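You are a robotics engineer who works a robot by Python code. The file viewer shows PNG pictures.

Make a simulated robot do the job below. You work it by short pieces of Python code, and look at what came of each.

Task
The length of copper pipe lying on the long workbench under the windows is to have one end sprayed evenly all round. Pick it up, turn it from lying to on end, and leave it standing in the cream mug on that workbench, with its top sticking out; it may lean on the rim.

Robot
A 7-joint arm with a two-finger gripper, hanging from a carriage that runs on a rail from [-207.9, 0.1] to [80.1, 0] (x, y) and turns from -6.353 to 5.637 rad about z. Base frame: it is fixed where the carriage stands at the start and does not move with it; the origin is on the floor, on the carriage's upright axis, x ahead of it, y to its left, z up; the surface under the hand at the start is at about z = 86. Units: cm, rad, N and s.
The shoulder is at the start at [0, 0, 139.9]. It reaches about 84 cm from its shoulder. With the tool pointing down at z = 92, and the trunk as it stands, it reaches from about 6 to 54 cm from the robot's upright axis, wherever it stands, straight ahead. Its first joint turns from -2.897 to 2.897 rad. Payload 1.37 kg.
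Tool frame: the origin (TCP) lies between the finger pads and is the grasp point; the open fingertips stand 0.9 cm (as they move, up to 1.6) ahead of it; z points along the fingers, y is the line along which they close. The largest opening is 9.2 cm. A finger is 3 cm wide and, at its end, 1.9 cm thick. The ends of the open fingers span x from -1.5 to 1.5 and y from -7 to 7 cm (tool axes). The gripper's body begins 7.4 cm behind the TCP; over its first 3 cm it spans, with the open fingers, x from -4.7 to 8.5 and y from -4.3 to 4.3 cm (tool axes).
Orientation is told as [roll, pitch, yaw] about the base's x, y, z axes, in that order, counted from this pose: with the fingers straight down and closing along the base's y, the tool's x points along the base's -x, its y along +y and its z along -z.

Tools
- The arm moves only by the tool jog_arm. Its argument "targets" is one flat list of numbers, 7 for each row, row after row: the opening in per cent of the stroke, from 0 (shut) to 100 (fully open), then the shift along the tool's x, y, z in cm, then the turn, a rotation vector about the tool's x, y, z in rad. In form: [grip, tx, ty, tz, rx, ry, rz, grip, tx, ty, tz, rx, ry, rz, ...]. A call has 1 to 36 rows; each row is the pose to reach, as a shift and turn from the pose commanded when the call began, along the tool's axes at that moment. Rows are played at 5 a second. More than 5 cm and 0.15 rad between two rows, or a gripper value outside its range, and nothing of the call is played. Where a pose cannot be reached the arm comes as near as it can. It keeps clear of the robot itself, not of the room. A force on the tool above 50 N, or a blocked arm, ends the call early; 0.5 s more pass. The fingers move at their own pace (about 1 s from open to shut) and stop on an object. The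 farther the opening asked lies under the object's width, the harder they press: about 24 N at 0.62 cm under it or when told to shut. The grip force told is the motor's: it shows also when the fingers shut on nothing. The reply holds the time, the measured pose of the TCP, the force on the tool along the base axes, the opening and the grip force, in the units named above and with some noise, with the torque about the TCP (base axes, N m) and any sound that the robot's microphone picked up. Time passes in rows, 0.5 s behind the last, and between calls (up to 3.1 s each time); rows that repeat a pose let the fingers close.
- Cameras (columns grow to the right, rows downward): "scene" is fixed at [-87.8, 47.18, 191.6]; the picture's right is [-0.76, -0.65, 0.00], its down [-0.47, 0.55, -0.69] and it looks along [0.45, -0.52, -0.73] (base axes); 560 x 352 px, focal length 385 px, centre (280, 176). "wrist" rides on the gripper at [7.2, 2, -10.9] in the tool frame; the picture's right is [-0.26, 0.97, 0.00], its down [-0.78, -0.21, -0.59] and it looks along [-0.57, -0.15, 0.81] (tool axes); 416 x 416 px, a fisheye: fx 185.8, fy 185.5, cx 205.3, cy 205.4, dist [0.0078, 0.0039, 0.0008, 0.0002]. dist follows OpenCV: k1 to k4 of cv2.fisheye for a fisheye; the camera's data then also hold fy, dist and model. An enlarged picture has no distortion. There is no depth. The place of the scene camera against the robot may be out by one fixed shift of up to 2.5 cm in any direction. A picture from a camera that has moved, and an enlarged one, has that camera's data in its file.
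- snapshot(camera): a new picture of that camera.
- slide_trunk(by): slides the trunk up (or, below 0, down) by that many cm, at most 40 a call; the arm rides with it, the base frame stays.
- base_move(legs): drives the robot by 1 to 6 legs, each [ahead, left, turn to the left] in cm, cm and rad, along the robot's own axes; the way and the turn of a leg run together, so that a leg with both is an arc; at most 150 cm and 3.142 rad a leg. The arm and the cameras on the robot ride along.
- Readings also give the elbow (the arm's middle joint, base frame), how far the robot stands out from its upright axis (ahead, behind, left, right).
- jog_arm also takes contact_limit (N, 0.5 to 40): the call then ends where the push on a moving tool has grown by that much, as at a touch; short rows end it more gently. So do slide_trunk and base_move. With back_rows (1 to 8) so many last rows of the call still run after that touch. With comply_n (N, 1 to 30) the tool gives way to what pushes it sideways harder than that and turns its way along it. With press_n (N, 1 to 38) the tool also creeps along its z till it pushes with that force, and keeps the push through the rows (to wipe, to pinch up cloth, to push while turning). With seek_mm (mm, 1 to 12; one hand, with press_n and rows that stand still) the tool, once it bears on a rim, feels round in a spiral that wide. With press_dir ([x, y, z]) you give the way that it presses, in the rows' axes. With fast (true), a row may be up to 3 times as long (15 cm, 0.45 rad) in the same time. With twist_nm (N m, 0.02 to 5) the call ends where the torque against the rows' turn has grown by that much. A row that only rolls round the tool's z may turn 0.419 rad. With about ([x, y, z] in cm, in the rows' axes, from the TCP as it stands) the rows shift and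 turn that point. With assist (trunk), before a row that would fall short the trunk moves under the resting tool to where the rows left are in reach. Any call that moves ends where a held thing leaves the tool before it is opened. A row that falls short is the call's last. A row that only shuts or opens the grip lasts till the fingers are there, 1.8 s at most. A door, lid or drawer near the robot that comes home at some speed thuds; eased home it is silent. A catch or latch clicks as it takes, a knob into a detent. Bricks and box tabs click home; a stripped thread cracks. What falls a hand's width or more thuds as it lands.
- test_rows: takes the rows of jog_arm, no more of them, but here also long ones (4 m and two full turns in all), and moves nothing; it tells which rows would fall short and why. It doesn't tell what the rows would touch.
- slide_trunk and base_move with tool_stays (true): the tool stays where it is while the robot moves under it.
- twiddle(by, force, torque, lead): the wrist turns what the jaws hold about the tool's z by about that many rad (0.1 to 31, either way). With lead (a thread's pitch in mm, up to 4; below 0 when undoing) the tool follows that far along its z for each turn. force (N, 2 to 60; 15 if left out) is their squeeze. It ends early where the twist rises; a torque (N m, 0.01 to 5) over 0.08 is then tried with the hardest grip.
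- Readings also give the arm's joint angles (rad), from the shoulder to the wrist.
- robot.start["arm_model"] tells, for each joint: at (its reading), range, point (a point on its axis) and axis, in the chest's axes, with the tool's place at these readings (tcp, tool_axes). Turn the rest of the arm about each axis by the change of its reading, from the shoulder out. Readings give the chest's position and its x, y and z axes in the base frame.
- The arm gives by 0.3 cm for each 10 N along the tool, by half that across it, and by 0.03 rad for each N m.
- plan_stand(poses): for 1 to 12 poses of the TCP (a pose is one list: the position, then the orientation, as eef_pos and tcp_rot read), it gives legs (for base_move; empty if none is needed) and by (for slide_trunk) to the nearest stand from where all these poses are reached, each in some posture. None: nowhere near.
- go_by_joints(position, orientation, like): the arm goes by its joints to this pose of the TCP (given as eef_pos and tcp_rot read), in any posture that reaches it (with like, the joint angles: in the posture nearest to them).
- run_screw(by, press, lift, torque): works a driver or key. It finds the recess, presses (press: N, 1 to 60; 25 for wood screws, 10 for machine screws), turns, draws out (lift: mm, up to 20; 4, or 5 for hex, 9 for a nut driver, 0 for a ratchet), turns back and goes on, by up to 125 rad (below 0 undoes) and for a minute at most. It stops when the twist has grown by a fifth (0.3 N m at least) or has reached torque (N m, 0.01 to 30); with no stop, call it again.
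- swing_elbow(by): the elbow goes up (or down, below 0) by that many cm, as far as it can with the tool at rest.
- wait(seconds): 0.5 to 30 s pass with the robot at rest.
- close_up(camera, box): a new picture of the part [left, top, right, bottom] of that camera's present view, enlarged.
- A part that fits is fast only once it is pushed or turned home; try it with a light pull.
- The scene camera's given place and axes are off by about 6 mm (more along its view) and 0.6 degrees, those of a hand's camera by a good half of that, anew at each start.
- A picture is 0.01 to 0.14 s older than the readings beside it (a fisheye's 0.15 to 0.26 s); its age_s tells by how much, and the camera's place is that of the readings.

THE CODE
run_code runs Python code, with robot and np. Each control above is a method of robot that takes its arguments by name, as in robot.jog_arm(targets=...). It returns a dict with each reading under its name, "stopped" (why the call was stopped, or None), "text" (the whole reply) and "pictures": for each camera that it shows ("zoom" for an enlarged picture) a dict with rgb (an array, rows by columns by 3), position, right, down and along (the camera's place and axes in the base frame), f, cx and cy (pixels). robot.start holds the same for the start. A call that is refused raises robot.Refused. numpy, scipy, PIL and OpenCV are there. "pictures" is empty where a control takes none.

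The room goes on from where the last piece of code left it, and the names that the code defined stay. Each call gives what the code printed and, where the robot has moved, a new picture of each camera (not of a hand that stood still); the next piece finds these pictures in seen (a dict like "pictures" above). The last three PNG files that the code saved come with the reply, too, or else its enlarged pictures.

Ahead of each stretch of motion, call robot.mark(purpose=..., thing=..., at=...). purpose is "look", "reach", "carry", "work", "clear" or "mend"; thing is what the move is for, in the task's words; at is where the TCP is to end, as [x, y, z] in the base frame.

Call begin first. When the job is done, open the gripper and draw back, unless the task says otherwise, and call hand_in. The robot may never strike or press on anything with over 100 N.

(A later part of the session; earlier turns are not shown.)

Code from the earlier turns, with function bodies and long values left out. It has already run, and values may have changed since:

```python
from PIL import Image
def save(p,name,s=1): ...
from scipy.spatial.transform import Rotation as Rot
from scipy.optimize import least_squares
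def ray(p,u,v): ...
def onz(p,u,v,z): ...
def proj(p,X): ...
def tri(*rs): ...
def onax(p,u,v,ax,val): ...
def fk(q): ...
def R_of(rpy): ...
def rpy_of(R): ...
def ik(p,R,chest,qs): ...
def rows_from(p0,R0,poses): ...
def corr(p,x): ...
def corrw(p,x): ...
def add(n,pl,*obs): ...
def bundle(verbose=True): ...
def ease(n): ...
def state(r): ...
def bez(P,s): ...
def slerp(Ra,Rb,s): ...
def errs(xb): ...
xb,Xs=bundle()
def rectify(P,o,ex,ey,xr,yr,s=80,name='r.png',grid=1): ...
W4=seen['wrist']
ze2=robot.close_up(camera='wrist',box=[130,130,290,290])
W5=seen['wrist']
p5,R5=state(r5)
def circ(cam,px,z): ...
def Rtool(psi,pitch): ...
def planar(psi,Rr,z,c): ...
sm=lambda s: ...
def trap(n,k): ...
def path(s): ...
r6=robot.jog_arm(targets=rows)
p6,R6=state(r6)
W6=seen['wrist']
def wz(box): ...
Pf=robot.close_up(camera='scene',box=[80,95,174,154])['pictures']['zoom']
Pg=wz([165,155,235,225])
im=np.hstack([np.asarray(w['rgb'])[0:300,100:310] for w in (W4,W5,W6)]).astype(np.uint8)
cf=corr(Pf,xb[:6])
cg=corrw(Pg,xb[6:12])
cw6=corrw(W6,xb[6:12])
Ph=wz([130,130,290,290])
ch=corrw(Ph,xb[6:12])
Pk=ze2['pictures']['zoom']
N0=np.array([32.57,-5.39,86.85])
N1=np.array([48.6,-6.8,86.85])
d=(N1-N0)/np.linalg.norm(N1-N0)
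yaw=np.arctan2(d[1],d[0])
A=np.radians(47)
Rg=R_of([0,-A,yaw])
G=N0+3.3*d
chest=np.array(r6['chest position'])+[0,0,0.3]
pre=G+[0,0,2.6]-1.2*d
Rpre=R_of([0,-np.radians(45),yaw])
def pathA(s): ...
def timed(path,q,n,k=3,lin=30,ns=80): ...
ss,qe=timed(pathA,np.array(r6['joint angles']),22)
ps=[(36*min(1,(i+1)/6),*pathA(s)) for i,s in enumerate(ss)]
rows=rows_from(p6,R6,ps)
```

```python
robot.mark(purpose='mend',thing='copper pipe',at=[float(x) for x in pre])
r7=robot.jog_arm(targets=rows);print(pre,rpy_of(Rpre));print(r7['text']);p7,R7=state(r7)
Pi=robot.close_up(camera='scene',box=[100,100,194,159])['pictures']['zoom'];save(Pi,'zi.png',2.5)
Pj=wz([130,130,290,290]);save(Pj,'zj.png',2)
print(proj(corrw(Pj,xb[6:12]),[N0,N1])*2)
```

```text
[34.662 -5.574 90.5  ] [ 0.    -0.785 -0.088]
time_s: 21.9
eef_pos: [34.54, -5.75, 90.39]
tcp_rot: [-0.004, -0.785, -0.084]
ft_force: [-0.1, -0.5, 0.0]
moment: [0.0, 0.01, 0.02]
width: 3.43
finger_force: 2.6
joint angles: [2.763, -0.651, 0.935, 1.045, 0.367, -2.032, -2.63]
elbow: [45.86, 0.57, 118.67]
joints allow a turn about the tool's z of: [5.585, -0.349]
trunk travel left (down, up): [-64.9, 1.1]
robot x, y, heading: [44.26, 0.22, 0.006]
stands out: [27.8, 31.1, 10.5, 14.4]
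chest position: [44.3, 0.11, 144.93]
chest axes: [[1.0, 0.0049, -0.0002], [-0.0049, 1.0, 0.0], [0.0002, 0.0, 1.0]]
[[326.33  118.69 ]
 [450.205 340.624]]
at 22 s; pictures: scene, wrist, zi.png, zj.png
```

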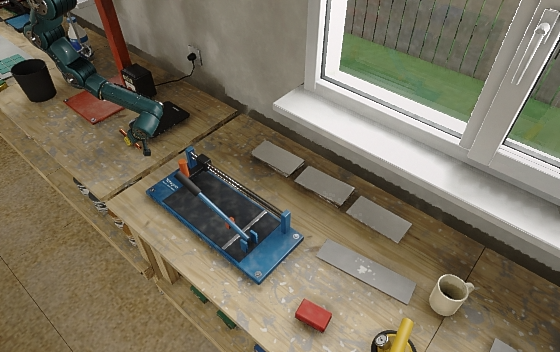

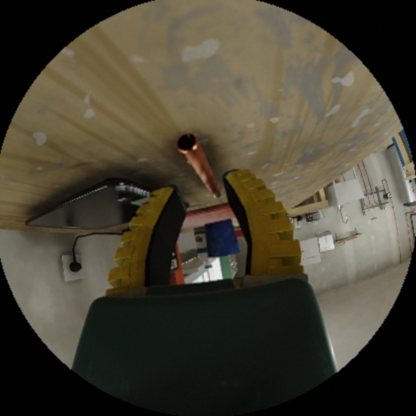

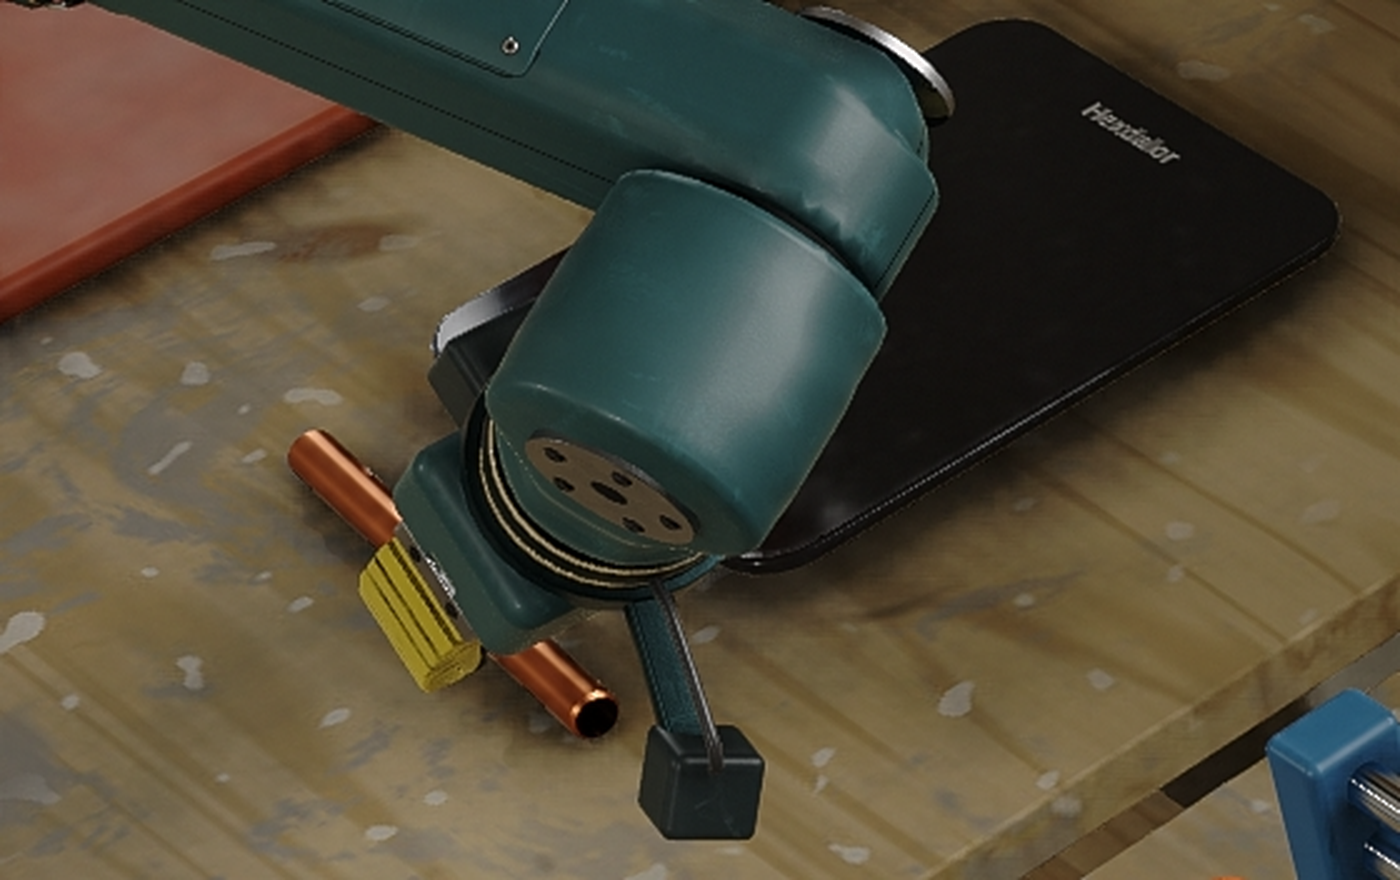

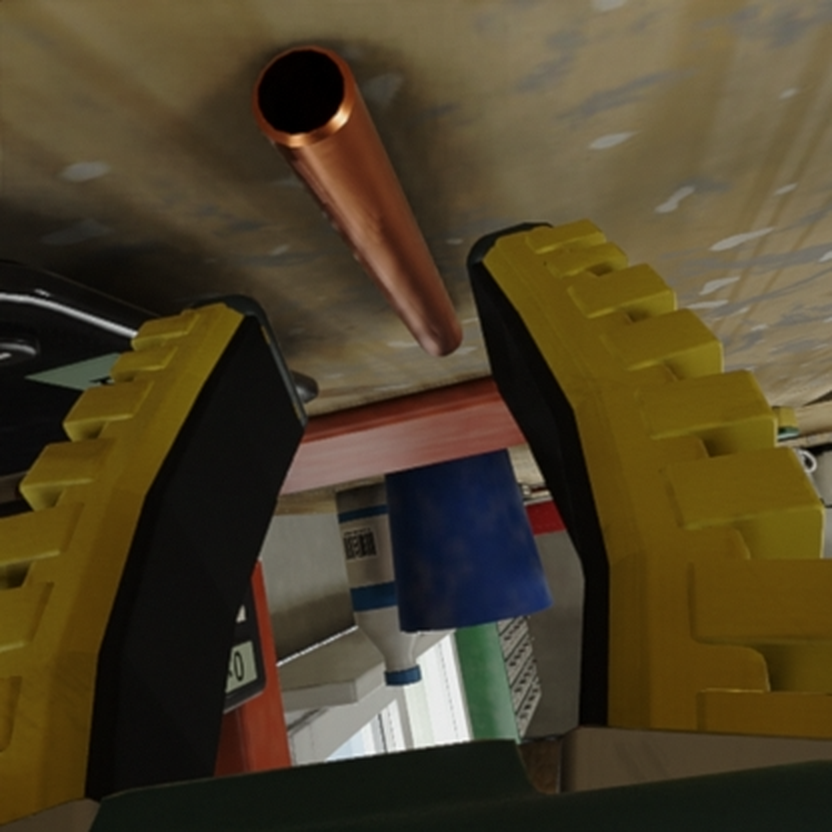

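```python
cj=corrw(Pj,xb[6:12])
a=onax(cj,302/2,95/2,0,32.57);b=onax(cj,441/2,335/2,0,48.6);print(a,b,R7.T@(a-p7),R7.T@(b-p7))
ci=corr(Pi,xb[:6]);print(tri(ray(ci,596/2.5,715/2.5),ray(cj,151,47.5),ray(cw6,100+(1411-1260)/3,121/3)))
def onplane(cam,u,v,o,n):
    c,dd=ray(cam,u,v);return c+dd*((o-c)@n)/(dd@n)
print([R7.T@(onplane(cj,u/2,v/2,p7+1.25*R7[:,0],R7[:,0])-p7) for u,v in[(244,317),(482,261)]])
print('dia',101/2/Pj['f']*((a-cj['position'])@cj['along']),cj['position'])
```

```text
[32.57  -5.684 86.38 ] [48.6   -7.063 86.591] [ 4.227 -0.094  1.446] [-7.303 -0.078 12.669]
(array([32.488, -5.484, 86.605]), [0.18, 0.21, 0.09])
[array([ 1.25 , -2.014,  0.855]), array([1.25 , 1.911, 0.867])]
dia 1.457806891564474 [21.853 -2.567 92.803]
at 22 s; pictures: none, as the robot has not moved
```

```python
pc,Rc=pre,Rpre
Gt=G+[0,-0.1,0]
zs=[90.1,89.6,89.1,88.7,88.4,88.2,88.05,87.9,87.77,87.64,87.5,87.37]
ps=[]
for z in zs:
    s=min(1,(pc[2]-z)/(pc[2]-88.4));p=pc+(Gt-pc)*s;p[2]=z
    ps.append((36-6*s,p,slerp(Rc,Rg,s)))
rows=rows_from(pc,Rc,ps)
t=robot.test_rows(targets=rows)['text'];print(t)
if 'every row' in t:
    robot.mark(purpose='mend',thing='copper pipe',at=[float(x) for x in Gt])
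    r8=robot.jog_arm(targets=rows,contact_limit=3.5);print(Gt,rpy_of(Rg));print(r8['text']);p8,R8=state(r8)
    Pj2=wz([130,130,290,290]);save(Pj2,'zj.png',2)
```

```text
every row is in reach
[35.857 -5.779 87.9  ] [-0.    -0.82  -0.088]
time_s: 24.5
eef_pos: [35.77, -5.98, 87.86]
tcp_rot: [0.005, -0.821, -0.087]
ft_force: [-0.4, -0.8, -0.1]
moment: [0.0, 0.01, -0.04]
width: 2.57
finger_force: 2.9
joint angles: [2.74, -0.588, 0.859, 0.97, 0.38, -1.972, -2.637]
elbow: [45.52, 0.51, 117.88]
joints allow a turn about the tool's z of: [5.585, -0.349]
trunk travel left (down, up): [-64.9, 1.1]
robot x, y, heading: [44.26, 0.22, 0.006]
stands out: [27.8, 30.3, 10.5, 14.7]
chest position: [44.31, 0.11, 144.92]
chest axes: [[1.0, 0.005, 0.0], [-0.005, 1.0, 0.0], [0.0, 0.0, 1.0]]
stopped in row 10: the force on the tool changed by as much as was asked; the commanded pose now lies on the row's line, as far along as the tool got
at 25 s; pictures: scene, wrist, zj.png
```

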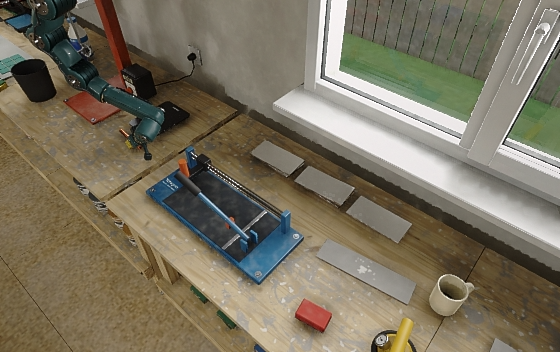

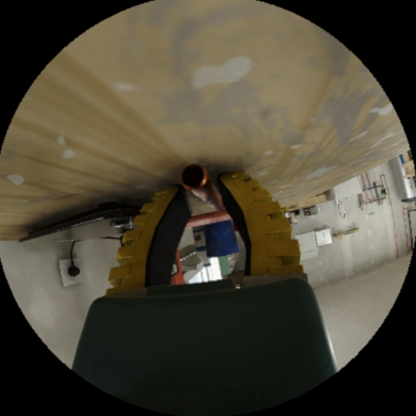

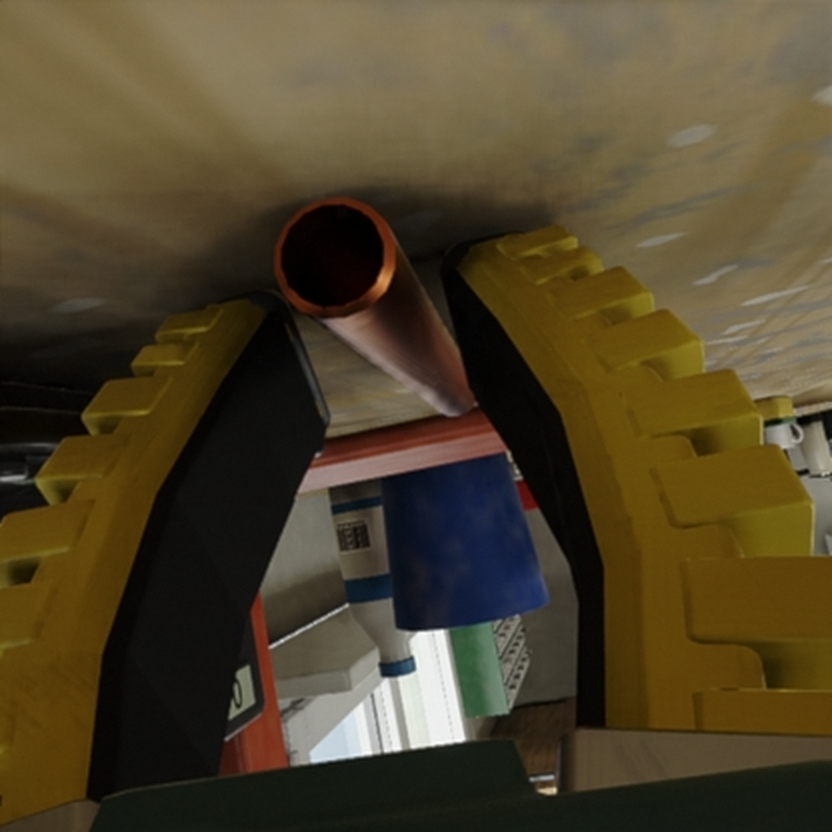

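```python
pc=Gt.copy();pc[2]=87.86;Rc=Rg
GR=8.0
G2=pc+[0,0,-0.04]
rows=rows_from(pc,Rc,[(21,G2,Rg),(14,G2,Rg),(GR,G2,Rg)])
robot.mark(purpose='mend',thing='copper pipe',at=[float(x) for x in G2])
r9=robot.jog_arm(targets=rows);print(r9['text']);p9,R9=state(r9);pc=G2
K9=wz([160,150,250,240]);save(K9,'k9.png',2)
Pj3=wz([130,130,290,290]);save(Pj3,'zj.png',2)
```

```text
time_s: 26.1
eef_pos: [35.85, -5.98, 87.95]
tcp_rot: [0.005, -0.821, -0.087]
ft_force: [-0.3, 0.0, 1.5]
mean force: [-0.43, 0.4, 0.92]
moment: [0.03, 0.03, -0.03]
width: 1.06
finger_force: 16.3
joint angles: [2.738, -0.593, 0.862, 0.976, 0.382, -1.974, -2.634]
elbow: [45.31, 0.36, 118.1]
joints allow a turn about the tool's z of: [5.585, -0.349]
trunk travel left (down, up): [-64.9, 1.1]
robot x, y, heading: [44.26, 0.22, 0.006]
stands out: [27.8, 30.3, 10.6, 14.8]
chest position: [44.31, 0.11, 144.93]
chest axes: [[1.0, 0.0049, -0.0001], [-0.0049, 1.0, 0.0], [0.0001, 0.0, 1.0]]
at 26 s; pictures: scene, wrist, k9.png, zj.png
```

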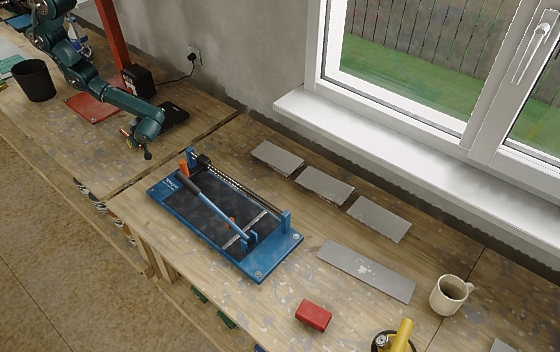

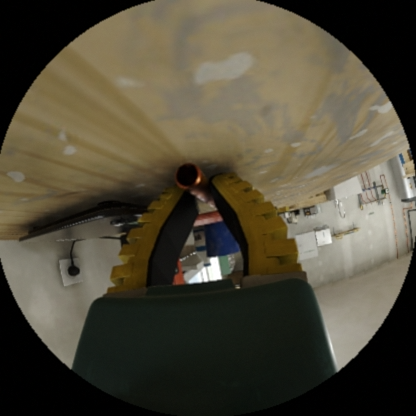

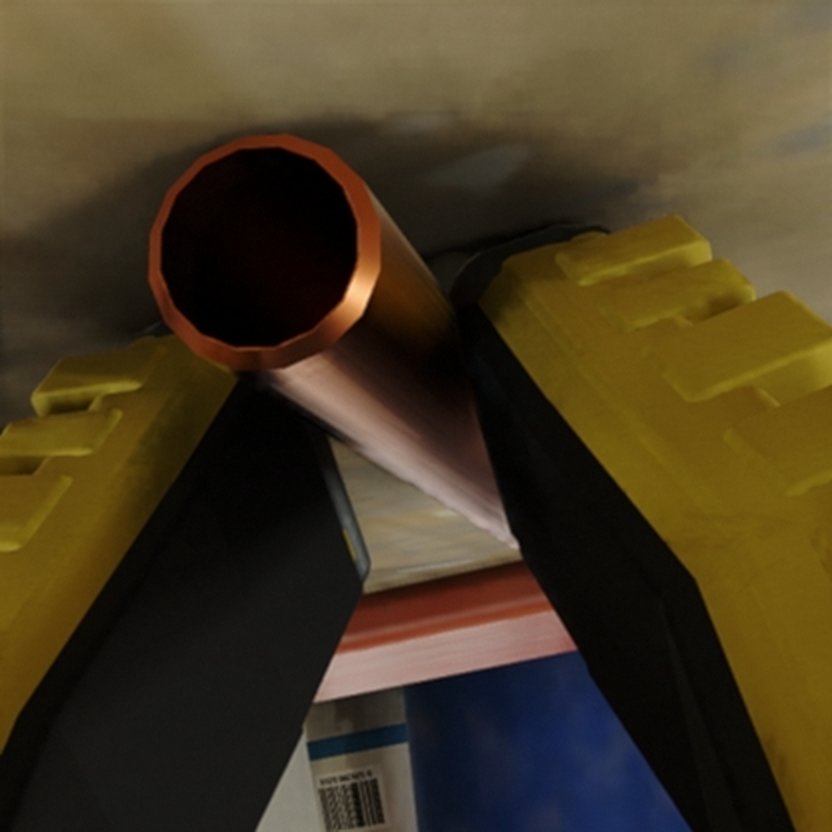

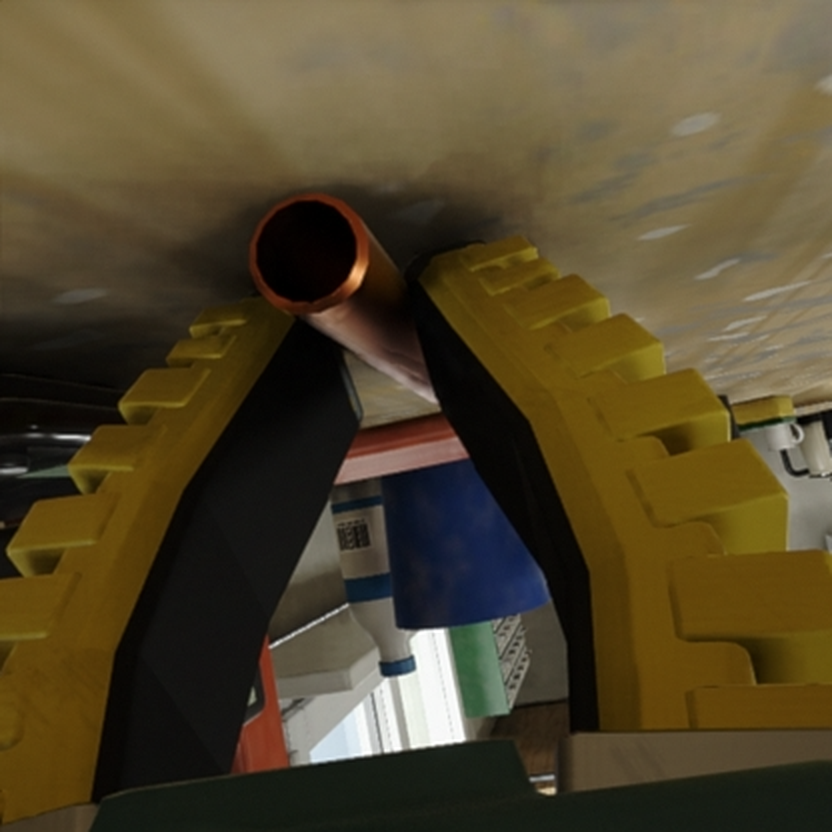

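```python
ck=corrw(K9,xb[6:12])
def ring(cam,px,n,r=0.75,x0=None):
    n=n/np.linalg.norm(n)
    def f(c): return [np.linalg.norm(onplane(cam,u,v,c,n)-c)-r for u,v in px]
    return least_squares(f,x0).x
px=np.array([(148,255),(160,200),(200,155),(268,133),(330,150),(370,195),(381,250),(368,305),(325,352),(262,371),(200,355),(162,312)])/2
c=ring(ck,px,d,x0=N0);print('near end',c,R9.T@(c-p9))
for n,(u,v) in dict(padcorner=(478,305),ytip=(503,260),rib=(680,214),capo=(600,228),capin=(451,295)).items():
    for xx in (1.1,1.25,1.4):
        X=onplane(ck,u/2,v/2,p9+xx*R9[:,0],R9[:,0]);print(n,R9.T@(X-p9),X)
print([R9.T@(onplane(ck,362/2,586/2,p9+xx*R9[:,0],R9[:,0])-p9) for xx in(-1.1,-1.25,-1.4)])
Pi2=robot.close_up(camera='scene',box=[100,100,194,159])['pictures']['zoom'];save(Pi2,'zi.png',2.5)
```

```text
near end [32.474 -5.795 86.853] [ 3.106 -0.1   -1.726]
padcorner [1.1   0.843 0.739] [35.712 -5.118 86.644]
padcorner [1.25  0.872 0.456] [35.407 -5.064 86.727]
padcorner [1.4   0.901 0.173] [35.101 -5.01  86.81 ]
ytip [1.1   1.074 1.412] [36.223 -4.927 86.186]
ytip [1.25  1.097 1.113] [35.905 -4.878 86.28 ]
ytip [1.4   1.12  0.814] [35.587 -4.828 86.375]
rib [1.1   2.567 1.494] [36.407 -3.444 86.136]
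rib [1.25  2.554 1.193] [36.084 -3.431 86.231]
rib [1.4   2.541 0.891] [35.761 -3.417 86.327]
capo [1.1   1.907 1.579] [36.414 -4.107 86.075]
capo [1.25  1.91  1.276] [36.091 -4.077 86.172]
capo [1.4   1.913 0.973] [35.768 -4.048 86.269]
capin [1.1   0.624 1.012] [35.893 -5.352 86.458]
capin [1.25  0.658 0.722] [35.583 -5.293 86.545]
capin [1.4   0.692 0.433] [35.273 -5.233 86.633]
[array([-1.1  , -0.733,  0.322]), array([-1.25 , -0.783,  0.523]), array([-1.4  , -0.832,  0.724])]
at 26 s; pictures: zi.png
```

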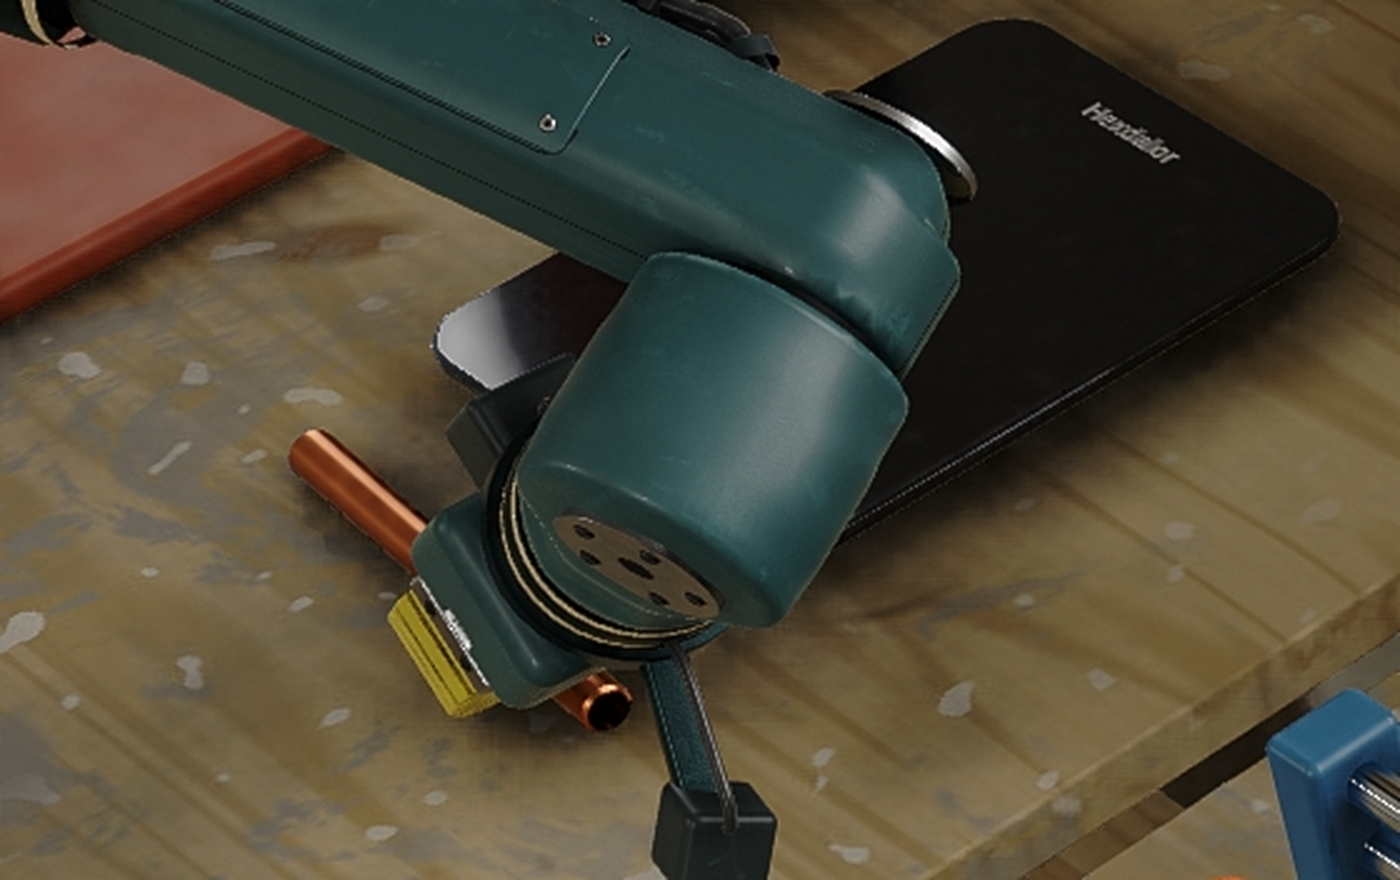

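```python
T=pc+[0,0,2.5]
rows=rows_from(pc,Rc,[(GR,pc+(T-pc)*s,Rc) for s in ease(6)])
robot.mark(purpose='carry',thing='copper pipe',at=[float(x) for x in T])
r10=robot.jog_arm(targets=rows);print(r10['text']);pc=T
K10=wz([160,150,250,240])
r11=robot.wait(seconds=2.5);print(r11['width'],r11['finger_force'],r11['time_s'],r11.get('mean force'))
K11=wz([160,150,250,240])
Image.fromarray(np.hstack([np.asarray(k['rgb']) for k in(K9,K10,K11)]).astype(np.uint8)).resize((1872,624),Image.LANCZOS).save('cmp.png')
Pi3=robot.close_up(camera='scene',box=[100,100,194,159])['pictures']['zoom'];save(Pi3,'zi.png',2.5)
```

```text
time_s: 27.7
eef_pos: [35.75, -5.71, 90.45]
tcp_rot: [0.002, -0.818, -0.085]
ft_force: [-0.2, -0.1, -0.3]
moment: [-0.02, 0.0, 0.04]
width: 1.06
finger_force: 15.4
joint angles: [2.742, -0.679, 0.965, 1.018, 0.389, -2.03, -2.613]
elbow: [46.13, 0.79, 118.99]
joints allow a turn about the tool's z of: [5.585, -0.349]
trunk travel left (down, up): [-64.9, 1.1]
robot x, y, heading: [44.26, 0.22, 0.006]
stands out: [27.8, 30.3, 11.0, 14.7]
chest position: [44.31, 0.11, 144.93]
chest axes: [[1.0, 0.005, 0.0], [-0.005, 1.0, 0.0], [0.0, 0.0, 1.0]]
1.06 15.6 30.2 [0.05, 0.0, -0.56]
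at 30 s; pictures: scene, wrist, cmp.png, zi.png
```

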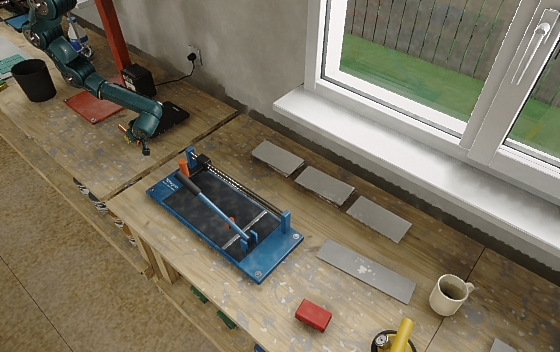

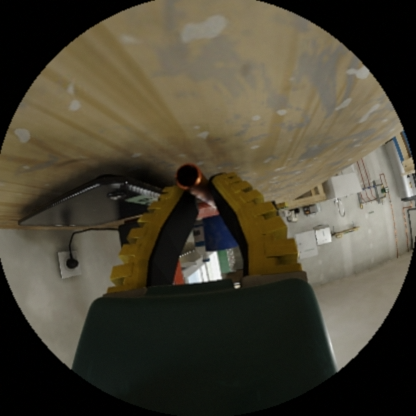

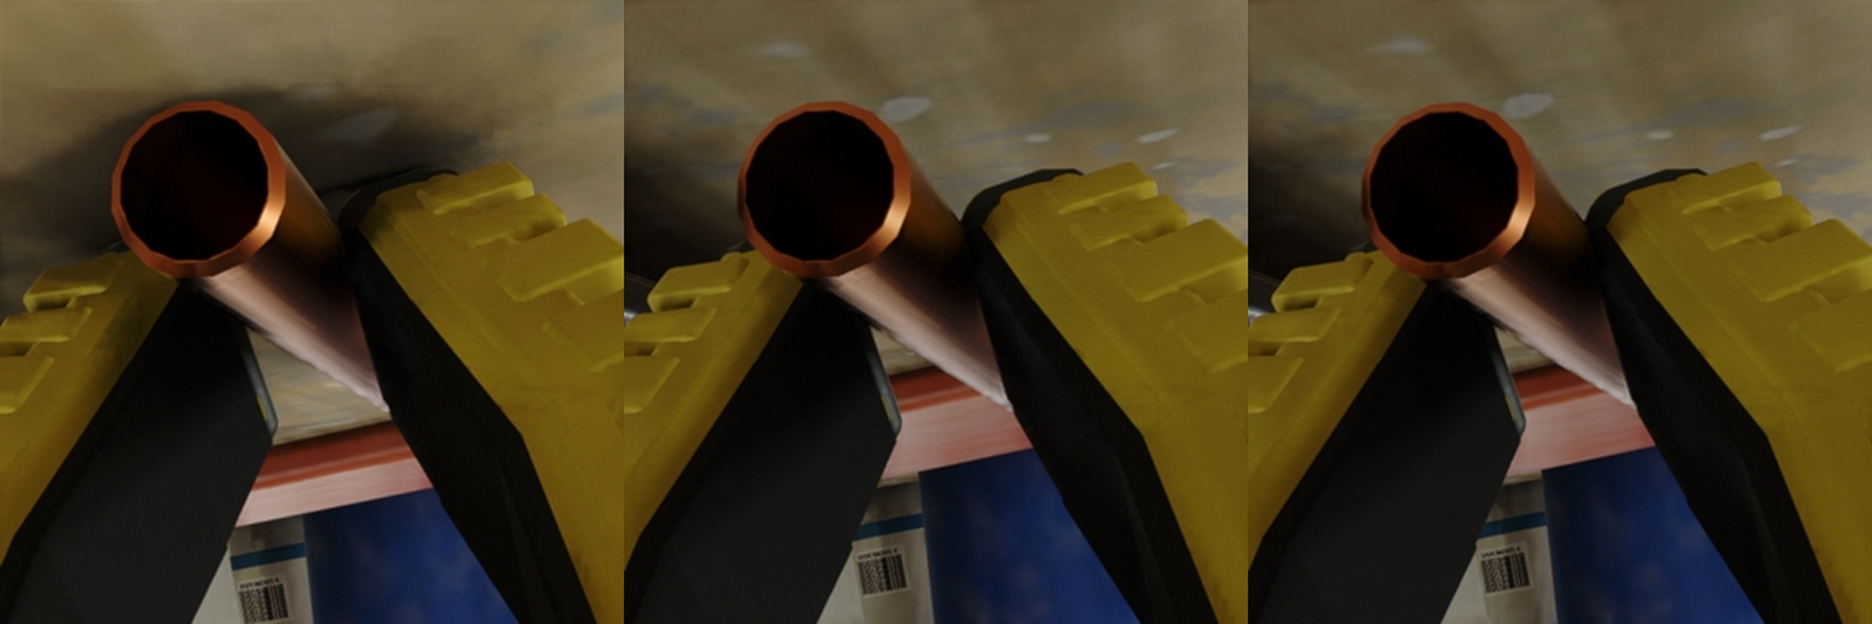

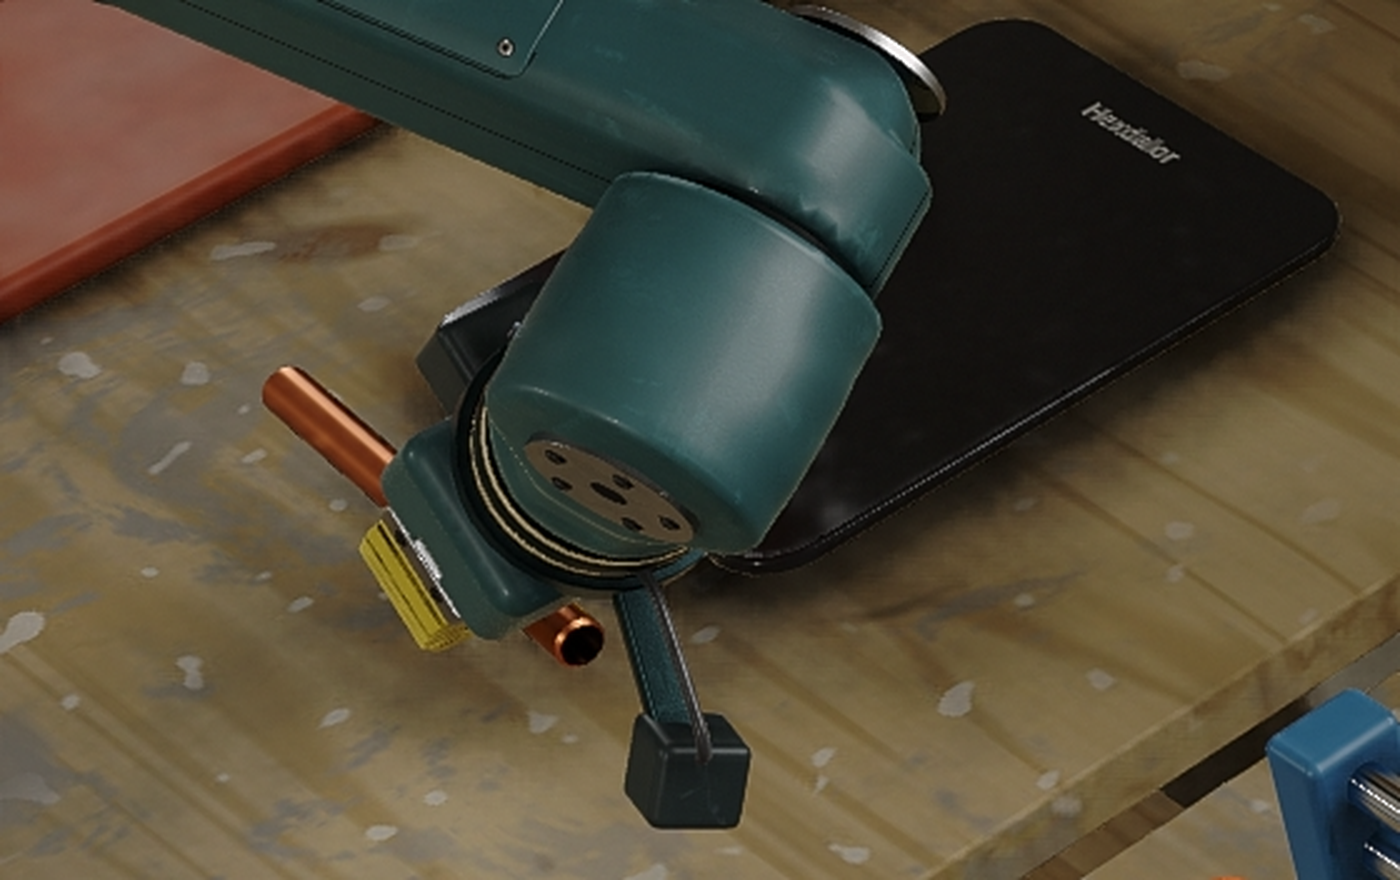

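```python
p11,R11=state(r11)
far=onz(corr(Pi2,xb[:6]),309/2.5,449/2.5,86.85);print(far)
u_t=R9.T@((far+[0,-0.15,0]-c)/np.linalg.norm(far-c));u_t/=np.linalg.norm(u_t);top_t=R9.T@(c-p9);bot_t=top_t+16.05*u_t;print(u_t,top_t,bot_t)
def upright(psi):
    R=R_of([0,np.pi/2-A,psi+np.pi]);v=R@u_t;ax=np.cross(v,[0,0,-1.]);return Rot.from_rotvec(ax/np.linalg.norm(ax)*np.arcsin(np.linalg.norm(ax))).as_matrix()@R
RF=upright(np.radians(-170));PF=np.array([0,-22.6,99.5])-RF@bot_t;print(PF,RF@u_t)
pa,Ra=pc.copy(),Rc.copy()
def pathB(s): return bez([pa,[29,-7,95.5],[17,-20,109],PF],s),slerp(Ra,RF,1-(1-s)**1.3)
ss,qe=timed(pathB,np.array(r11['joint angles']),24,k=5,ns=50)
for s in ss[::2]:
    p,R=pathB(s);pts=np.array([p+R@(top_t+l*u_t) for l in np.linspace(0,16,9)]+[p+R@[8.5,2,-11.5]])
    print((p+R@bot_t).round(1),[round(float(np.linalg.norm(pts-np.clip(pts,lo,hi),axis=1).min()),1) for lo,hi in [([-42,-14.5,86],[6,-9,98]),([-9,-6,86],[1,2,103]),([32,-36,86],[50,-11,88.2])]])
ps=[(GR,*pathB(s)) for s in ss];rows=rows_from(pc,Rc,ps)
print(ik(PF-[0,0,13],RF,chest,qe))
print(robot.test_rows(targets=rows+rows_from(pc,Rc,[(GR,PF-[0,0,13.5],RF)]))['text'])
```

```text
[48.495 -6.793 86.85 ]
[-0.681  0.012  0.732] [ 3.106 -0.1   -1.726] [-7.829  0.089 10.022]
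[  1.071 -22.35  112.17 ] [-0. -0. -1.]
0.03 [35.4 -5.9 90.7] [ 2.73 -0.72  1.02  1.01  0.38 -1.99 -2.62] 0.0 [ 54.   4. 134.] [ 47.   1. 120.] [ 20.  -5. 107.]
0.13 [32.8 -6.9 92.9] [ 2.65 -0.88  1.11  1.21  0.31 -1.9  -2.58] 0.0 [ 55.   6. 135.] [ 49.   2. 121.] [ 21.  -6. 112.]
0.27 [29.5 -8.7 95.7] [ 2.54 -0.99  1.17  1.39  0.22 -1.79 -2.52] 0.0 [ 55.   7. 137.] [ 50.   4. 122.] [ 23.  -8. 117.]
0.42 [ 24.9 -11.7  99.6] [ 2.4  -1.03  1.2   1.51  0.07 -1.68 -2.43] 0.0 [ 54.   9. 137.] [ 50.   5. 122.] [ 24. -10. 122.]
0.57 [ 19.  -15.4 104. ] [ 2.29 -0.96  1.22  1.53 -0.12 -1.57 -2.39] 0.0 [ 53.  10. 136.] [ 48.   4. 122.] [ 24. -14. 126.]
0.73 [ 12.8 -18.7 107.9] [ 2.27 -0.81  1.22  1.44 -0.29 -1.46 -2.42] 0.0 [ 52.   9. 134.] [ 46.   2. 122.] [ 23. -17. 128.]
0.89 [  6.6 -21.1 110.6] [ 2.31 -0.63  1.18  1.31 -0.38 -1.33 -2.47] 0.0 [ 51.   7. 133.] [ 43.  -1. 121.] [ 20. -19. 128.]
0.99 [  1.1 -22.3 112.2] [ 2.37 -0.45  1.14  1.17 -0.41 -1.22 -2.53] 0.0 [ 49.   5. 131.] [ 40.  -4. 121.] [ 16. -20. 128.]
1.0 [  1.1 -22.3 112.2] [ 2.37 -0.45  1.14  1.17 -0.41 -1.22 -2.53] 0.0 [ 49.   5. 131.] [ 40.  -4. 121.] [ 16. -20. 128.]
per row 0.08880873251878733 err 2.608010071986223e-05
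[48.3 -6.8 89.1] [17.0, 20.7, 4.3]
[47.2 -6.9 88.8] [16.1, 20.0, 4.1]
[44.8 -7.5 88.4] [14.6, 18.7, 3.5]
[41.5 -8.6 88.5] [13.5, 17.4, 2.5]
[ 37.5 -10.1  89. ] [14.1, 16.5, 1.2]
[ 32.8 -12.   90. ] [15.9, 17.1, 1.8]
[ 27.4 -14.2  91.5] [14.0, 18.8, 5.7]
[ 21.5 -16.5  93.3] [12.3, 18.1, 11.7]
[ 15.5 -18.7  95.3] [9.4, 17.4, 18.0]
[  9.3 -20.6  97.2] [6.9, 16.4, 24.5]
[  3.6 -22.   98.7] [7.5, 16.2, 30.3]
[  0.6 -22.5  99.4] [8.1, 16.5, 33.4]
(array([ 2.381, -0.36 ,  0.864,  0.978, -0.499, -0.883, -2.349]), np.float64(0.00010063379604475596), array([[ 44.32 ,   0.12 , 155.06 ],
       [ 44.32 ,   0.12 , 145.23 ],
       [ 48.304,   3.91 , 130.642],
       [ 40.629,  -3.393, 118.692],
       [ 34.13 ,  -9.58 , 114.366],
       [ 15.999, -19.522, 115.493],
       [ 11.313, -20.41 , 110.369]]))
every row is in reach
at 30 s; pictures: scene, wrist
```

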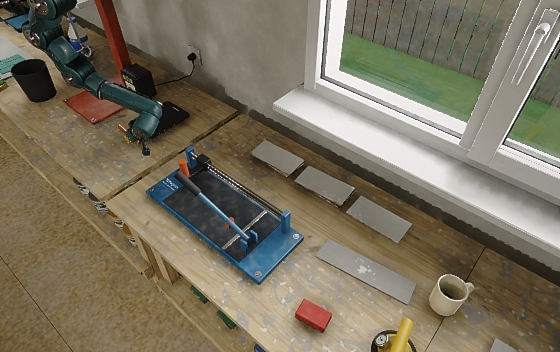

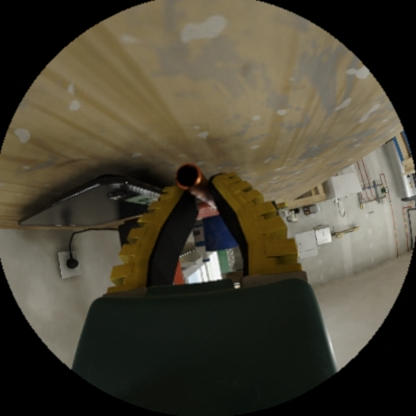

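```python
def pathB(s): return bez([pa,[30,-6,101],[17,-20,111],PF],s),slerp(Ra,RF,1-(1-s)**1.3)
ss,qe=timed(pathB,np.array(r11['joint angles']),23,k=5,ns=50)
cl=[]
for s in ss:
    p,R=pathB(s);pts=np.array([p+R@(top_t+l*u_t) for l in np.linspace(0,16,9)]+[p+R@[8.5,2,-11.5]])
    cl.append([float(np.linalg.norm(pts-np.clip(pts,lo,hi),axis=1).min()) for lo,hi in [([-42,-14.5,86],[6,-9,98]),([-9,-6,86],[1,2,103]),([32,-36,86],[50,-11,88.2])]])
print(np.min(cl,0))
ps=[(GR,*pathB(s)) for s in ss];rows=rows_from(pc,Rc,ps)
t=robot.test_rows(targets=rows)['text'];print(t)
if 'every row' in t and np.min(cl)>3.5:
    robot.mark(purpose='carry',thing='copper pipe',at=[float(x) for x in PF])
    r12=robot.jog_arm(targets=rows);print(r12['text']);pc,Rc=PF.copy(),RF.copy();p12,R12=state(r12)
    K12=wz([160,150,250,240])
    Image.fromarray(np.hstack([np.asarray(k['rgb']) for k in(K11,K12)]).astype(np.uint8)).resize((1248,624),Image.LANCZOS).save('cmp.png')
    Pl=robot.close_up(camera='scene',box=[150,70,270,146])['pictures']['zoom'];save(Pl,'zl.png',2.5)
    print(proj(corr(Pl,xb[:6]),[p12+R12@top_t,p12+R12@bot_t])*2.5,p12+R12@bot_t)
```

```text
0.03 [35.4 -5.8 91.1] [ 2.73 -0.74  1.03  1.03  0.38 -2.   -2.61] 0.0 [ 54.   4. 134.] [ 47.   1. 120.] [ 20.  -4. 107.]
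0.14 [33.1 -6.6 94.6] [ 2.66 -0.93  1.15  1.27  0.31 -1.94 -2.57] 0.0 [ 55.   6. 136.] [ 49.   3. 121.] [ 21.  -5. 114.]
0.28 [29.3 -8.7 99. ] [ 2.53 -1.07  1.22  1.5   0.21 -1.84 -2.5 ] 0.0 [ 55.   8. 138.] [ 51.   5. 123.] [ 23.  -8. 120.]
0.44 [ 24.6 -11.7 103.1] [ 2.38 -1.08  1.25  1.6   0.05 -1.74 -2.42] 0.0 [ 54.  10. 138.] [ 50.   5. 123.] [ 24. -10. 125.]
0.6 [ 18.4 -15.6 107.1] [ 2.28 -0.97  1.27  1.57 -0.15 -1.62 -2.4 ] 0.0 [ 53.  10. 136.] [ 48.   4. 123.] [ 24. -14. 129.]
0.77 [ 11.7 -19.1 110. ] [ 2.27 -0.79  1.24  1.44 -0.31 -1.48 -2.44] 0.0 [ 51.   9. 134.] [ 45.   1. 122.] [ 22. -17. 129.]
0.93 [  3.9 -21.8 111.9] [ 2.34 -0.55  1.18  1.24 -0.4  -1.28 -2.5 ] 0.0 [ 50.   6. 132.] [ 42.  -3. 121.] [ 18. -19. 129.]
1.0 [  1.1 -22.3 112.2] [ 2.37 -0.46  1.14  1.17 -0.41 -1.22 -2.53] 0.0 [ 49.   5. 131.] [ 40.  -4. 121.] [ 16. -20. 128.]
1.0 [  1.1 -22.3 112.2] [ 2.37 -0.46  1.14  1.17 -0.41 -1.22 -2.53] 0.0 [ 49.   5. 131.] [ 40.  -4. 121.] [ 16. -20. 128.]
per row 0.09265136168459753 err 2.608010071986223e-05
[ 6.87  16.153  3.846]
every row is in reach
time_s: 35.3
eef_pos: [1.09, -22.64, 112.14]
tcp_rot: [-0.018, 0.749, 0.164]
ft_force: [1.1, -0.9, 0.3]
moment: [-0.01, 0.03, 0.04]
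width: 1.06
finger_force: 15.7
joint angles: [2.377, -0.419, 1.089, 1.213, -0.405, -1.248, -2.539]
elbow: [39.86, -4.54, 120.79]
joints allow a turn about the tool's z of: [5.585, -0.524]
trunk travel left (down, up): [-64.9, 1.1]
robot x, y, heading: [44.26, 0.22, 0.006]
stands out: [27.8, 45.9, 12.6, 28.7]
chest position: [44.31, 0.11, 144.93]
chest axes: [[1.0, 0.005, 0.0001], [-0.005, 1.0, 0.0], [-0.0001, 0.0, 1.0]]
[[783.653 348.427]
 [845.866 767.604]] [  0.029 -22.908  99.47 ]
at 35 s; pictures: scene, wrist, cmp.png, zl.png
```

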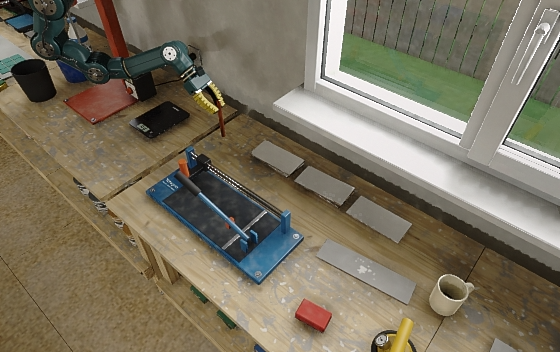

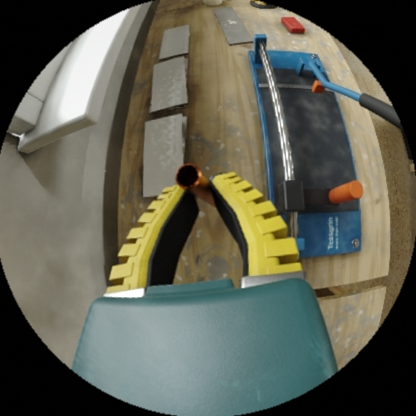

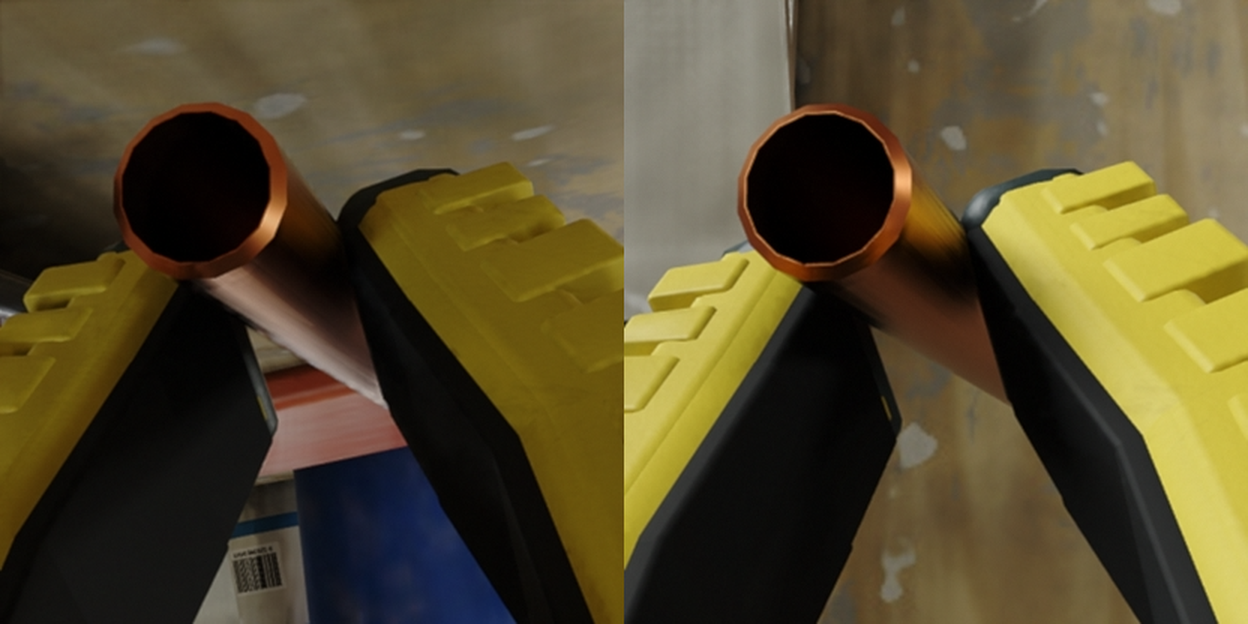

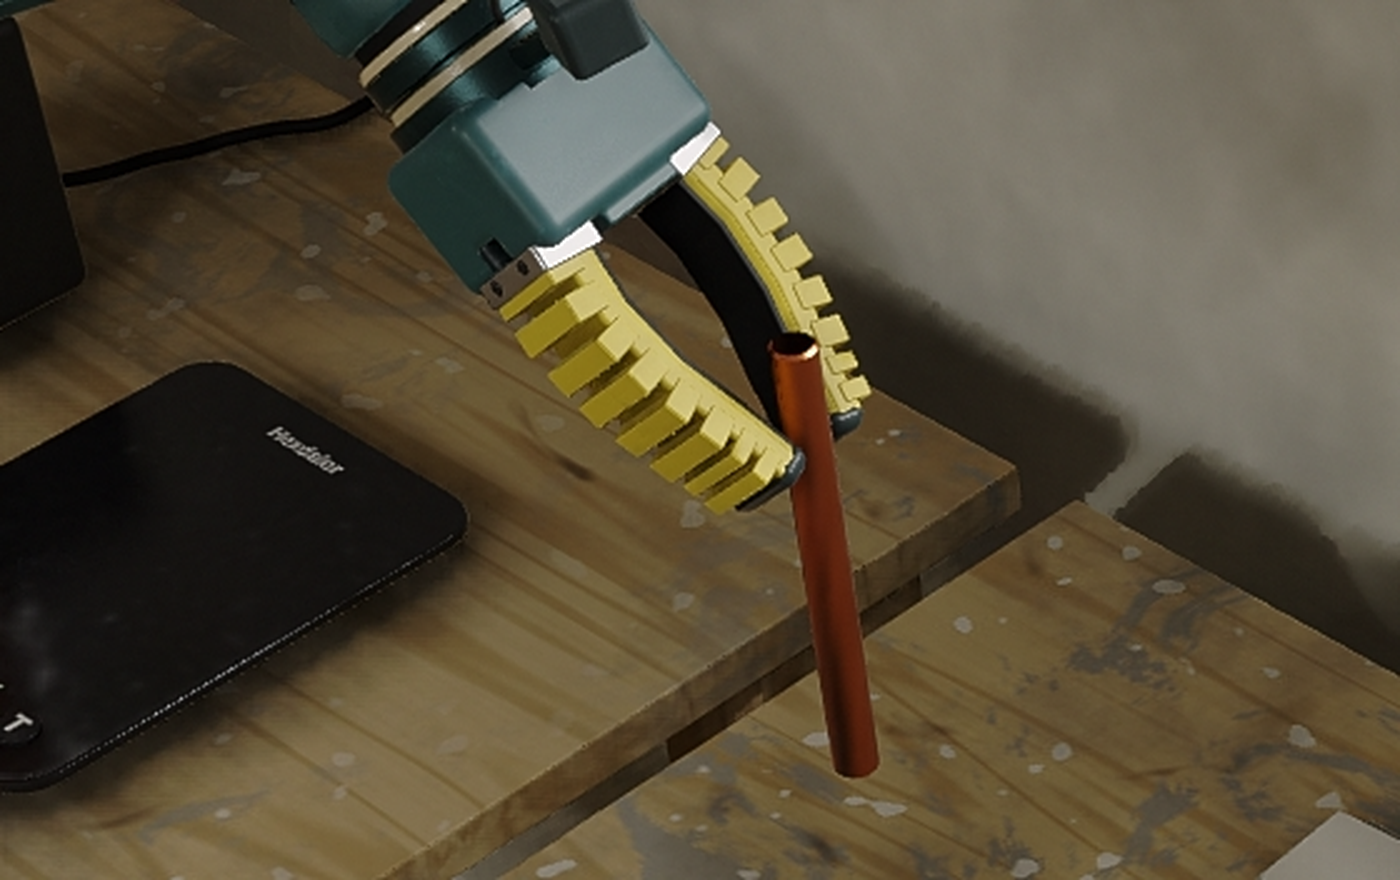

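```python
W12=seen['wrist']
robot.mark(purpose='carry',thing='copper pipe',at=[-89.0,-22.6,112.1])
r13=robot.base_move(legs=[[-90,0.45,0]]);print(r13['text']);p13,R13=state(r13)
K13=wz([130,130,290,290]);save(K13,'k13.png',2.5)
Pm=robot.close_up(camera='scene',box=[370,190,570,330])['pictures']['zoom'];save(Pm,'zm.png',2.5)
print(proj(corr(Pm,xb[:6]),[p13+R13@top_t,p13+R13@bot_t])*2.5,p13+R13@bot_t)
```

```text
time_s: 39.9
eef_pos: [-91.54, -21.42, 112.18]
tcp_rot: [-0.017, 0.749, 0.137]
ft_force: [-0.4, 0.3, -1.5]
moment: [0.01, -0.02, -0.01]
width: 1.06
finger_force: 15.7
joint angles: [2.377, -0.421, 1.089, 1.213, -0.403, -1.248, -2.539]
elbow: [-52.27, -3.87, 120.54]
trunk travel left (down, up): [-64.9, 1.1]
robot x, y, heading: [-47.88, 0.43, -0.021]
stands out: [27.8, 45.9, 12.6, 28.7]
chest position: [-47.68, 0.02, 144.95]
chest axes: [[0.9998, -0.0208, 0.0], [0.0208, 0.9998, 0.0], [0.0, 0.0, 1.0]]
Traceback (most recent call last):
  File "code33", line 5, in <module>
    Pm=robot.close_up(camera='scene',box=[370,190,570,330])['pictures']['zoom'];save(Pm,'zm.png',2.5)
       ~~~~~~~~~~~~~~^^^^^^^^^^^^^^^^^^^^^^^^^^^^^^^^^^^^^^
Refused: 570 is not a number from 0 to 560
at 40 s; pictures: scene, wrist, k13.png
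```

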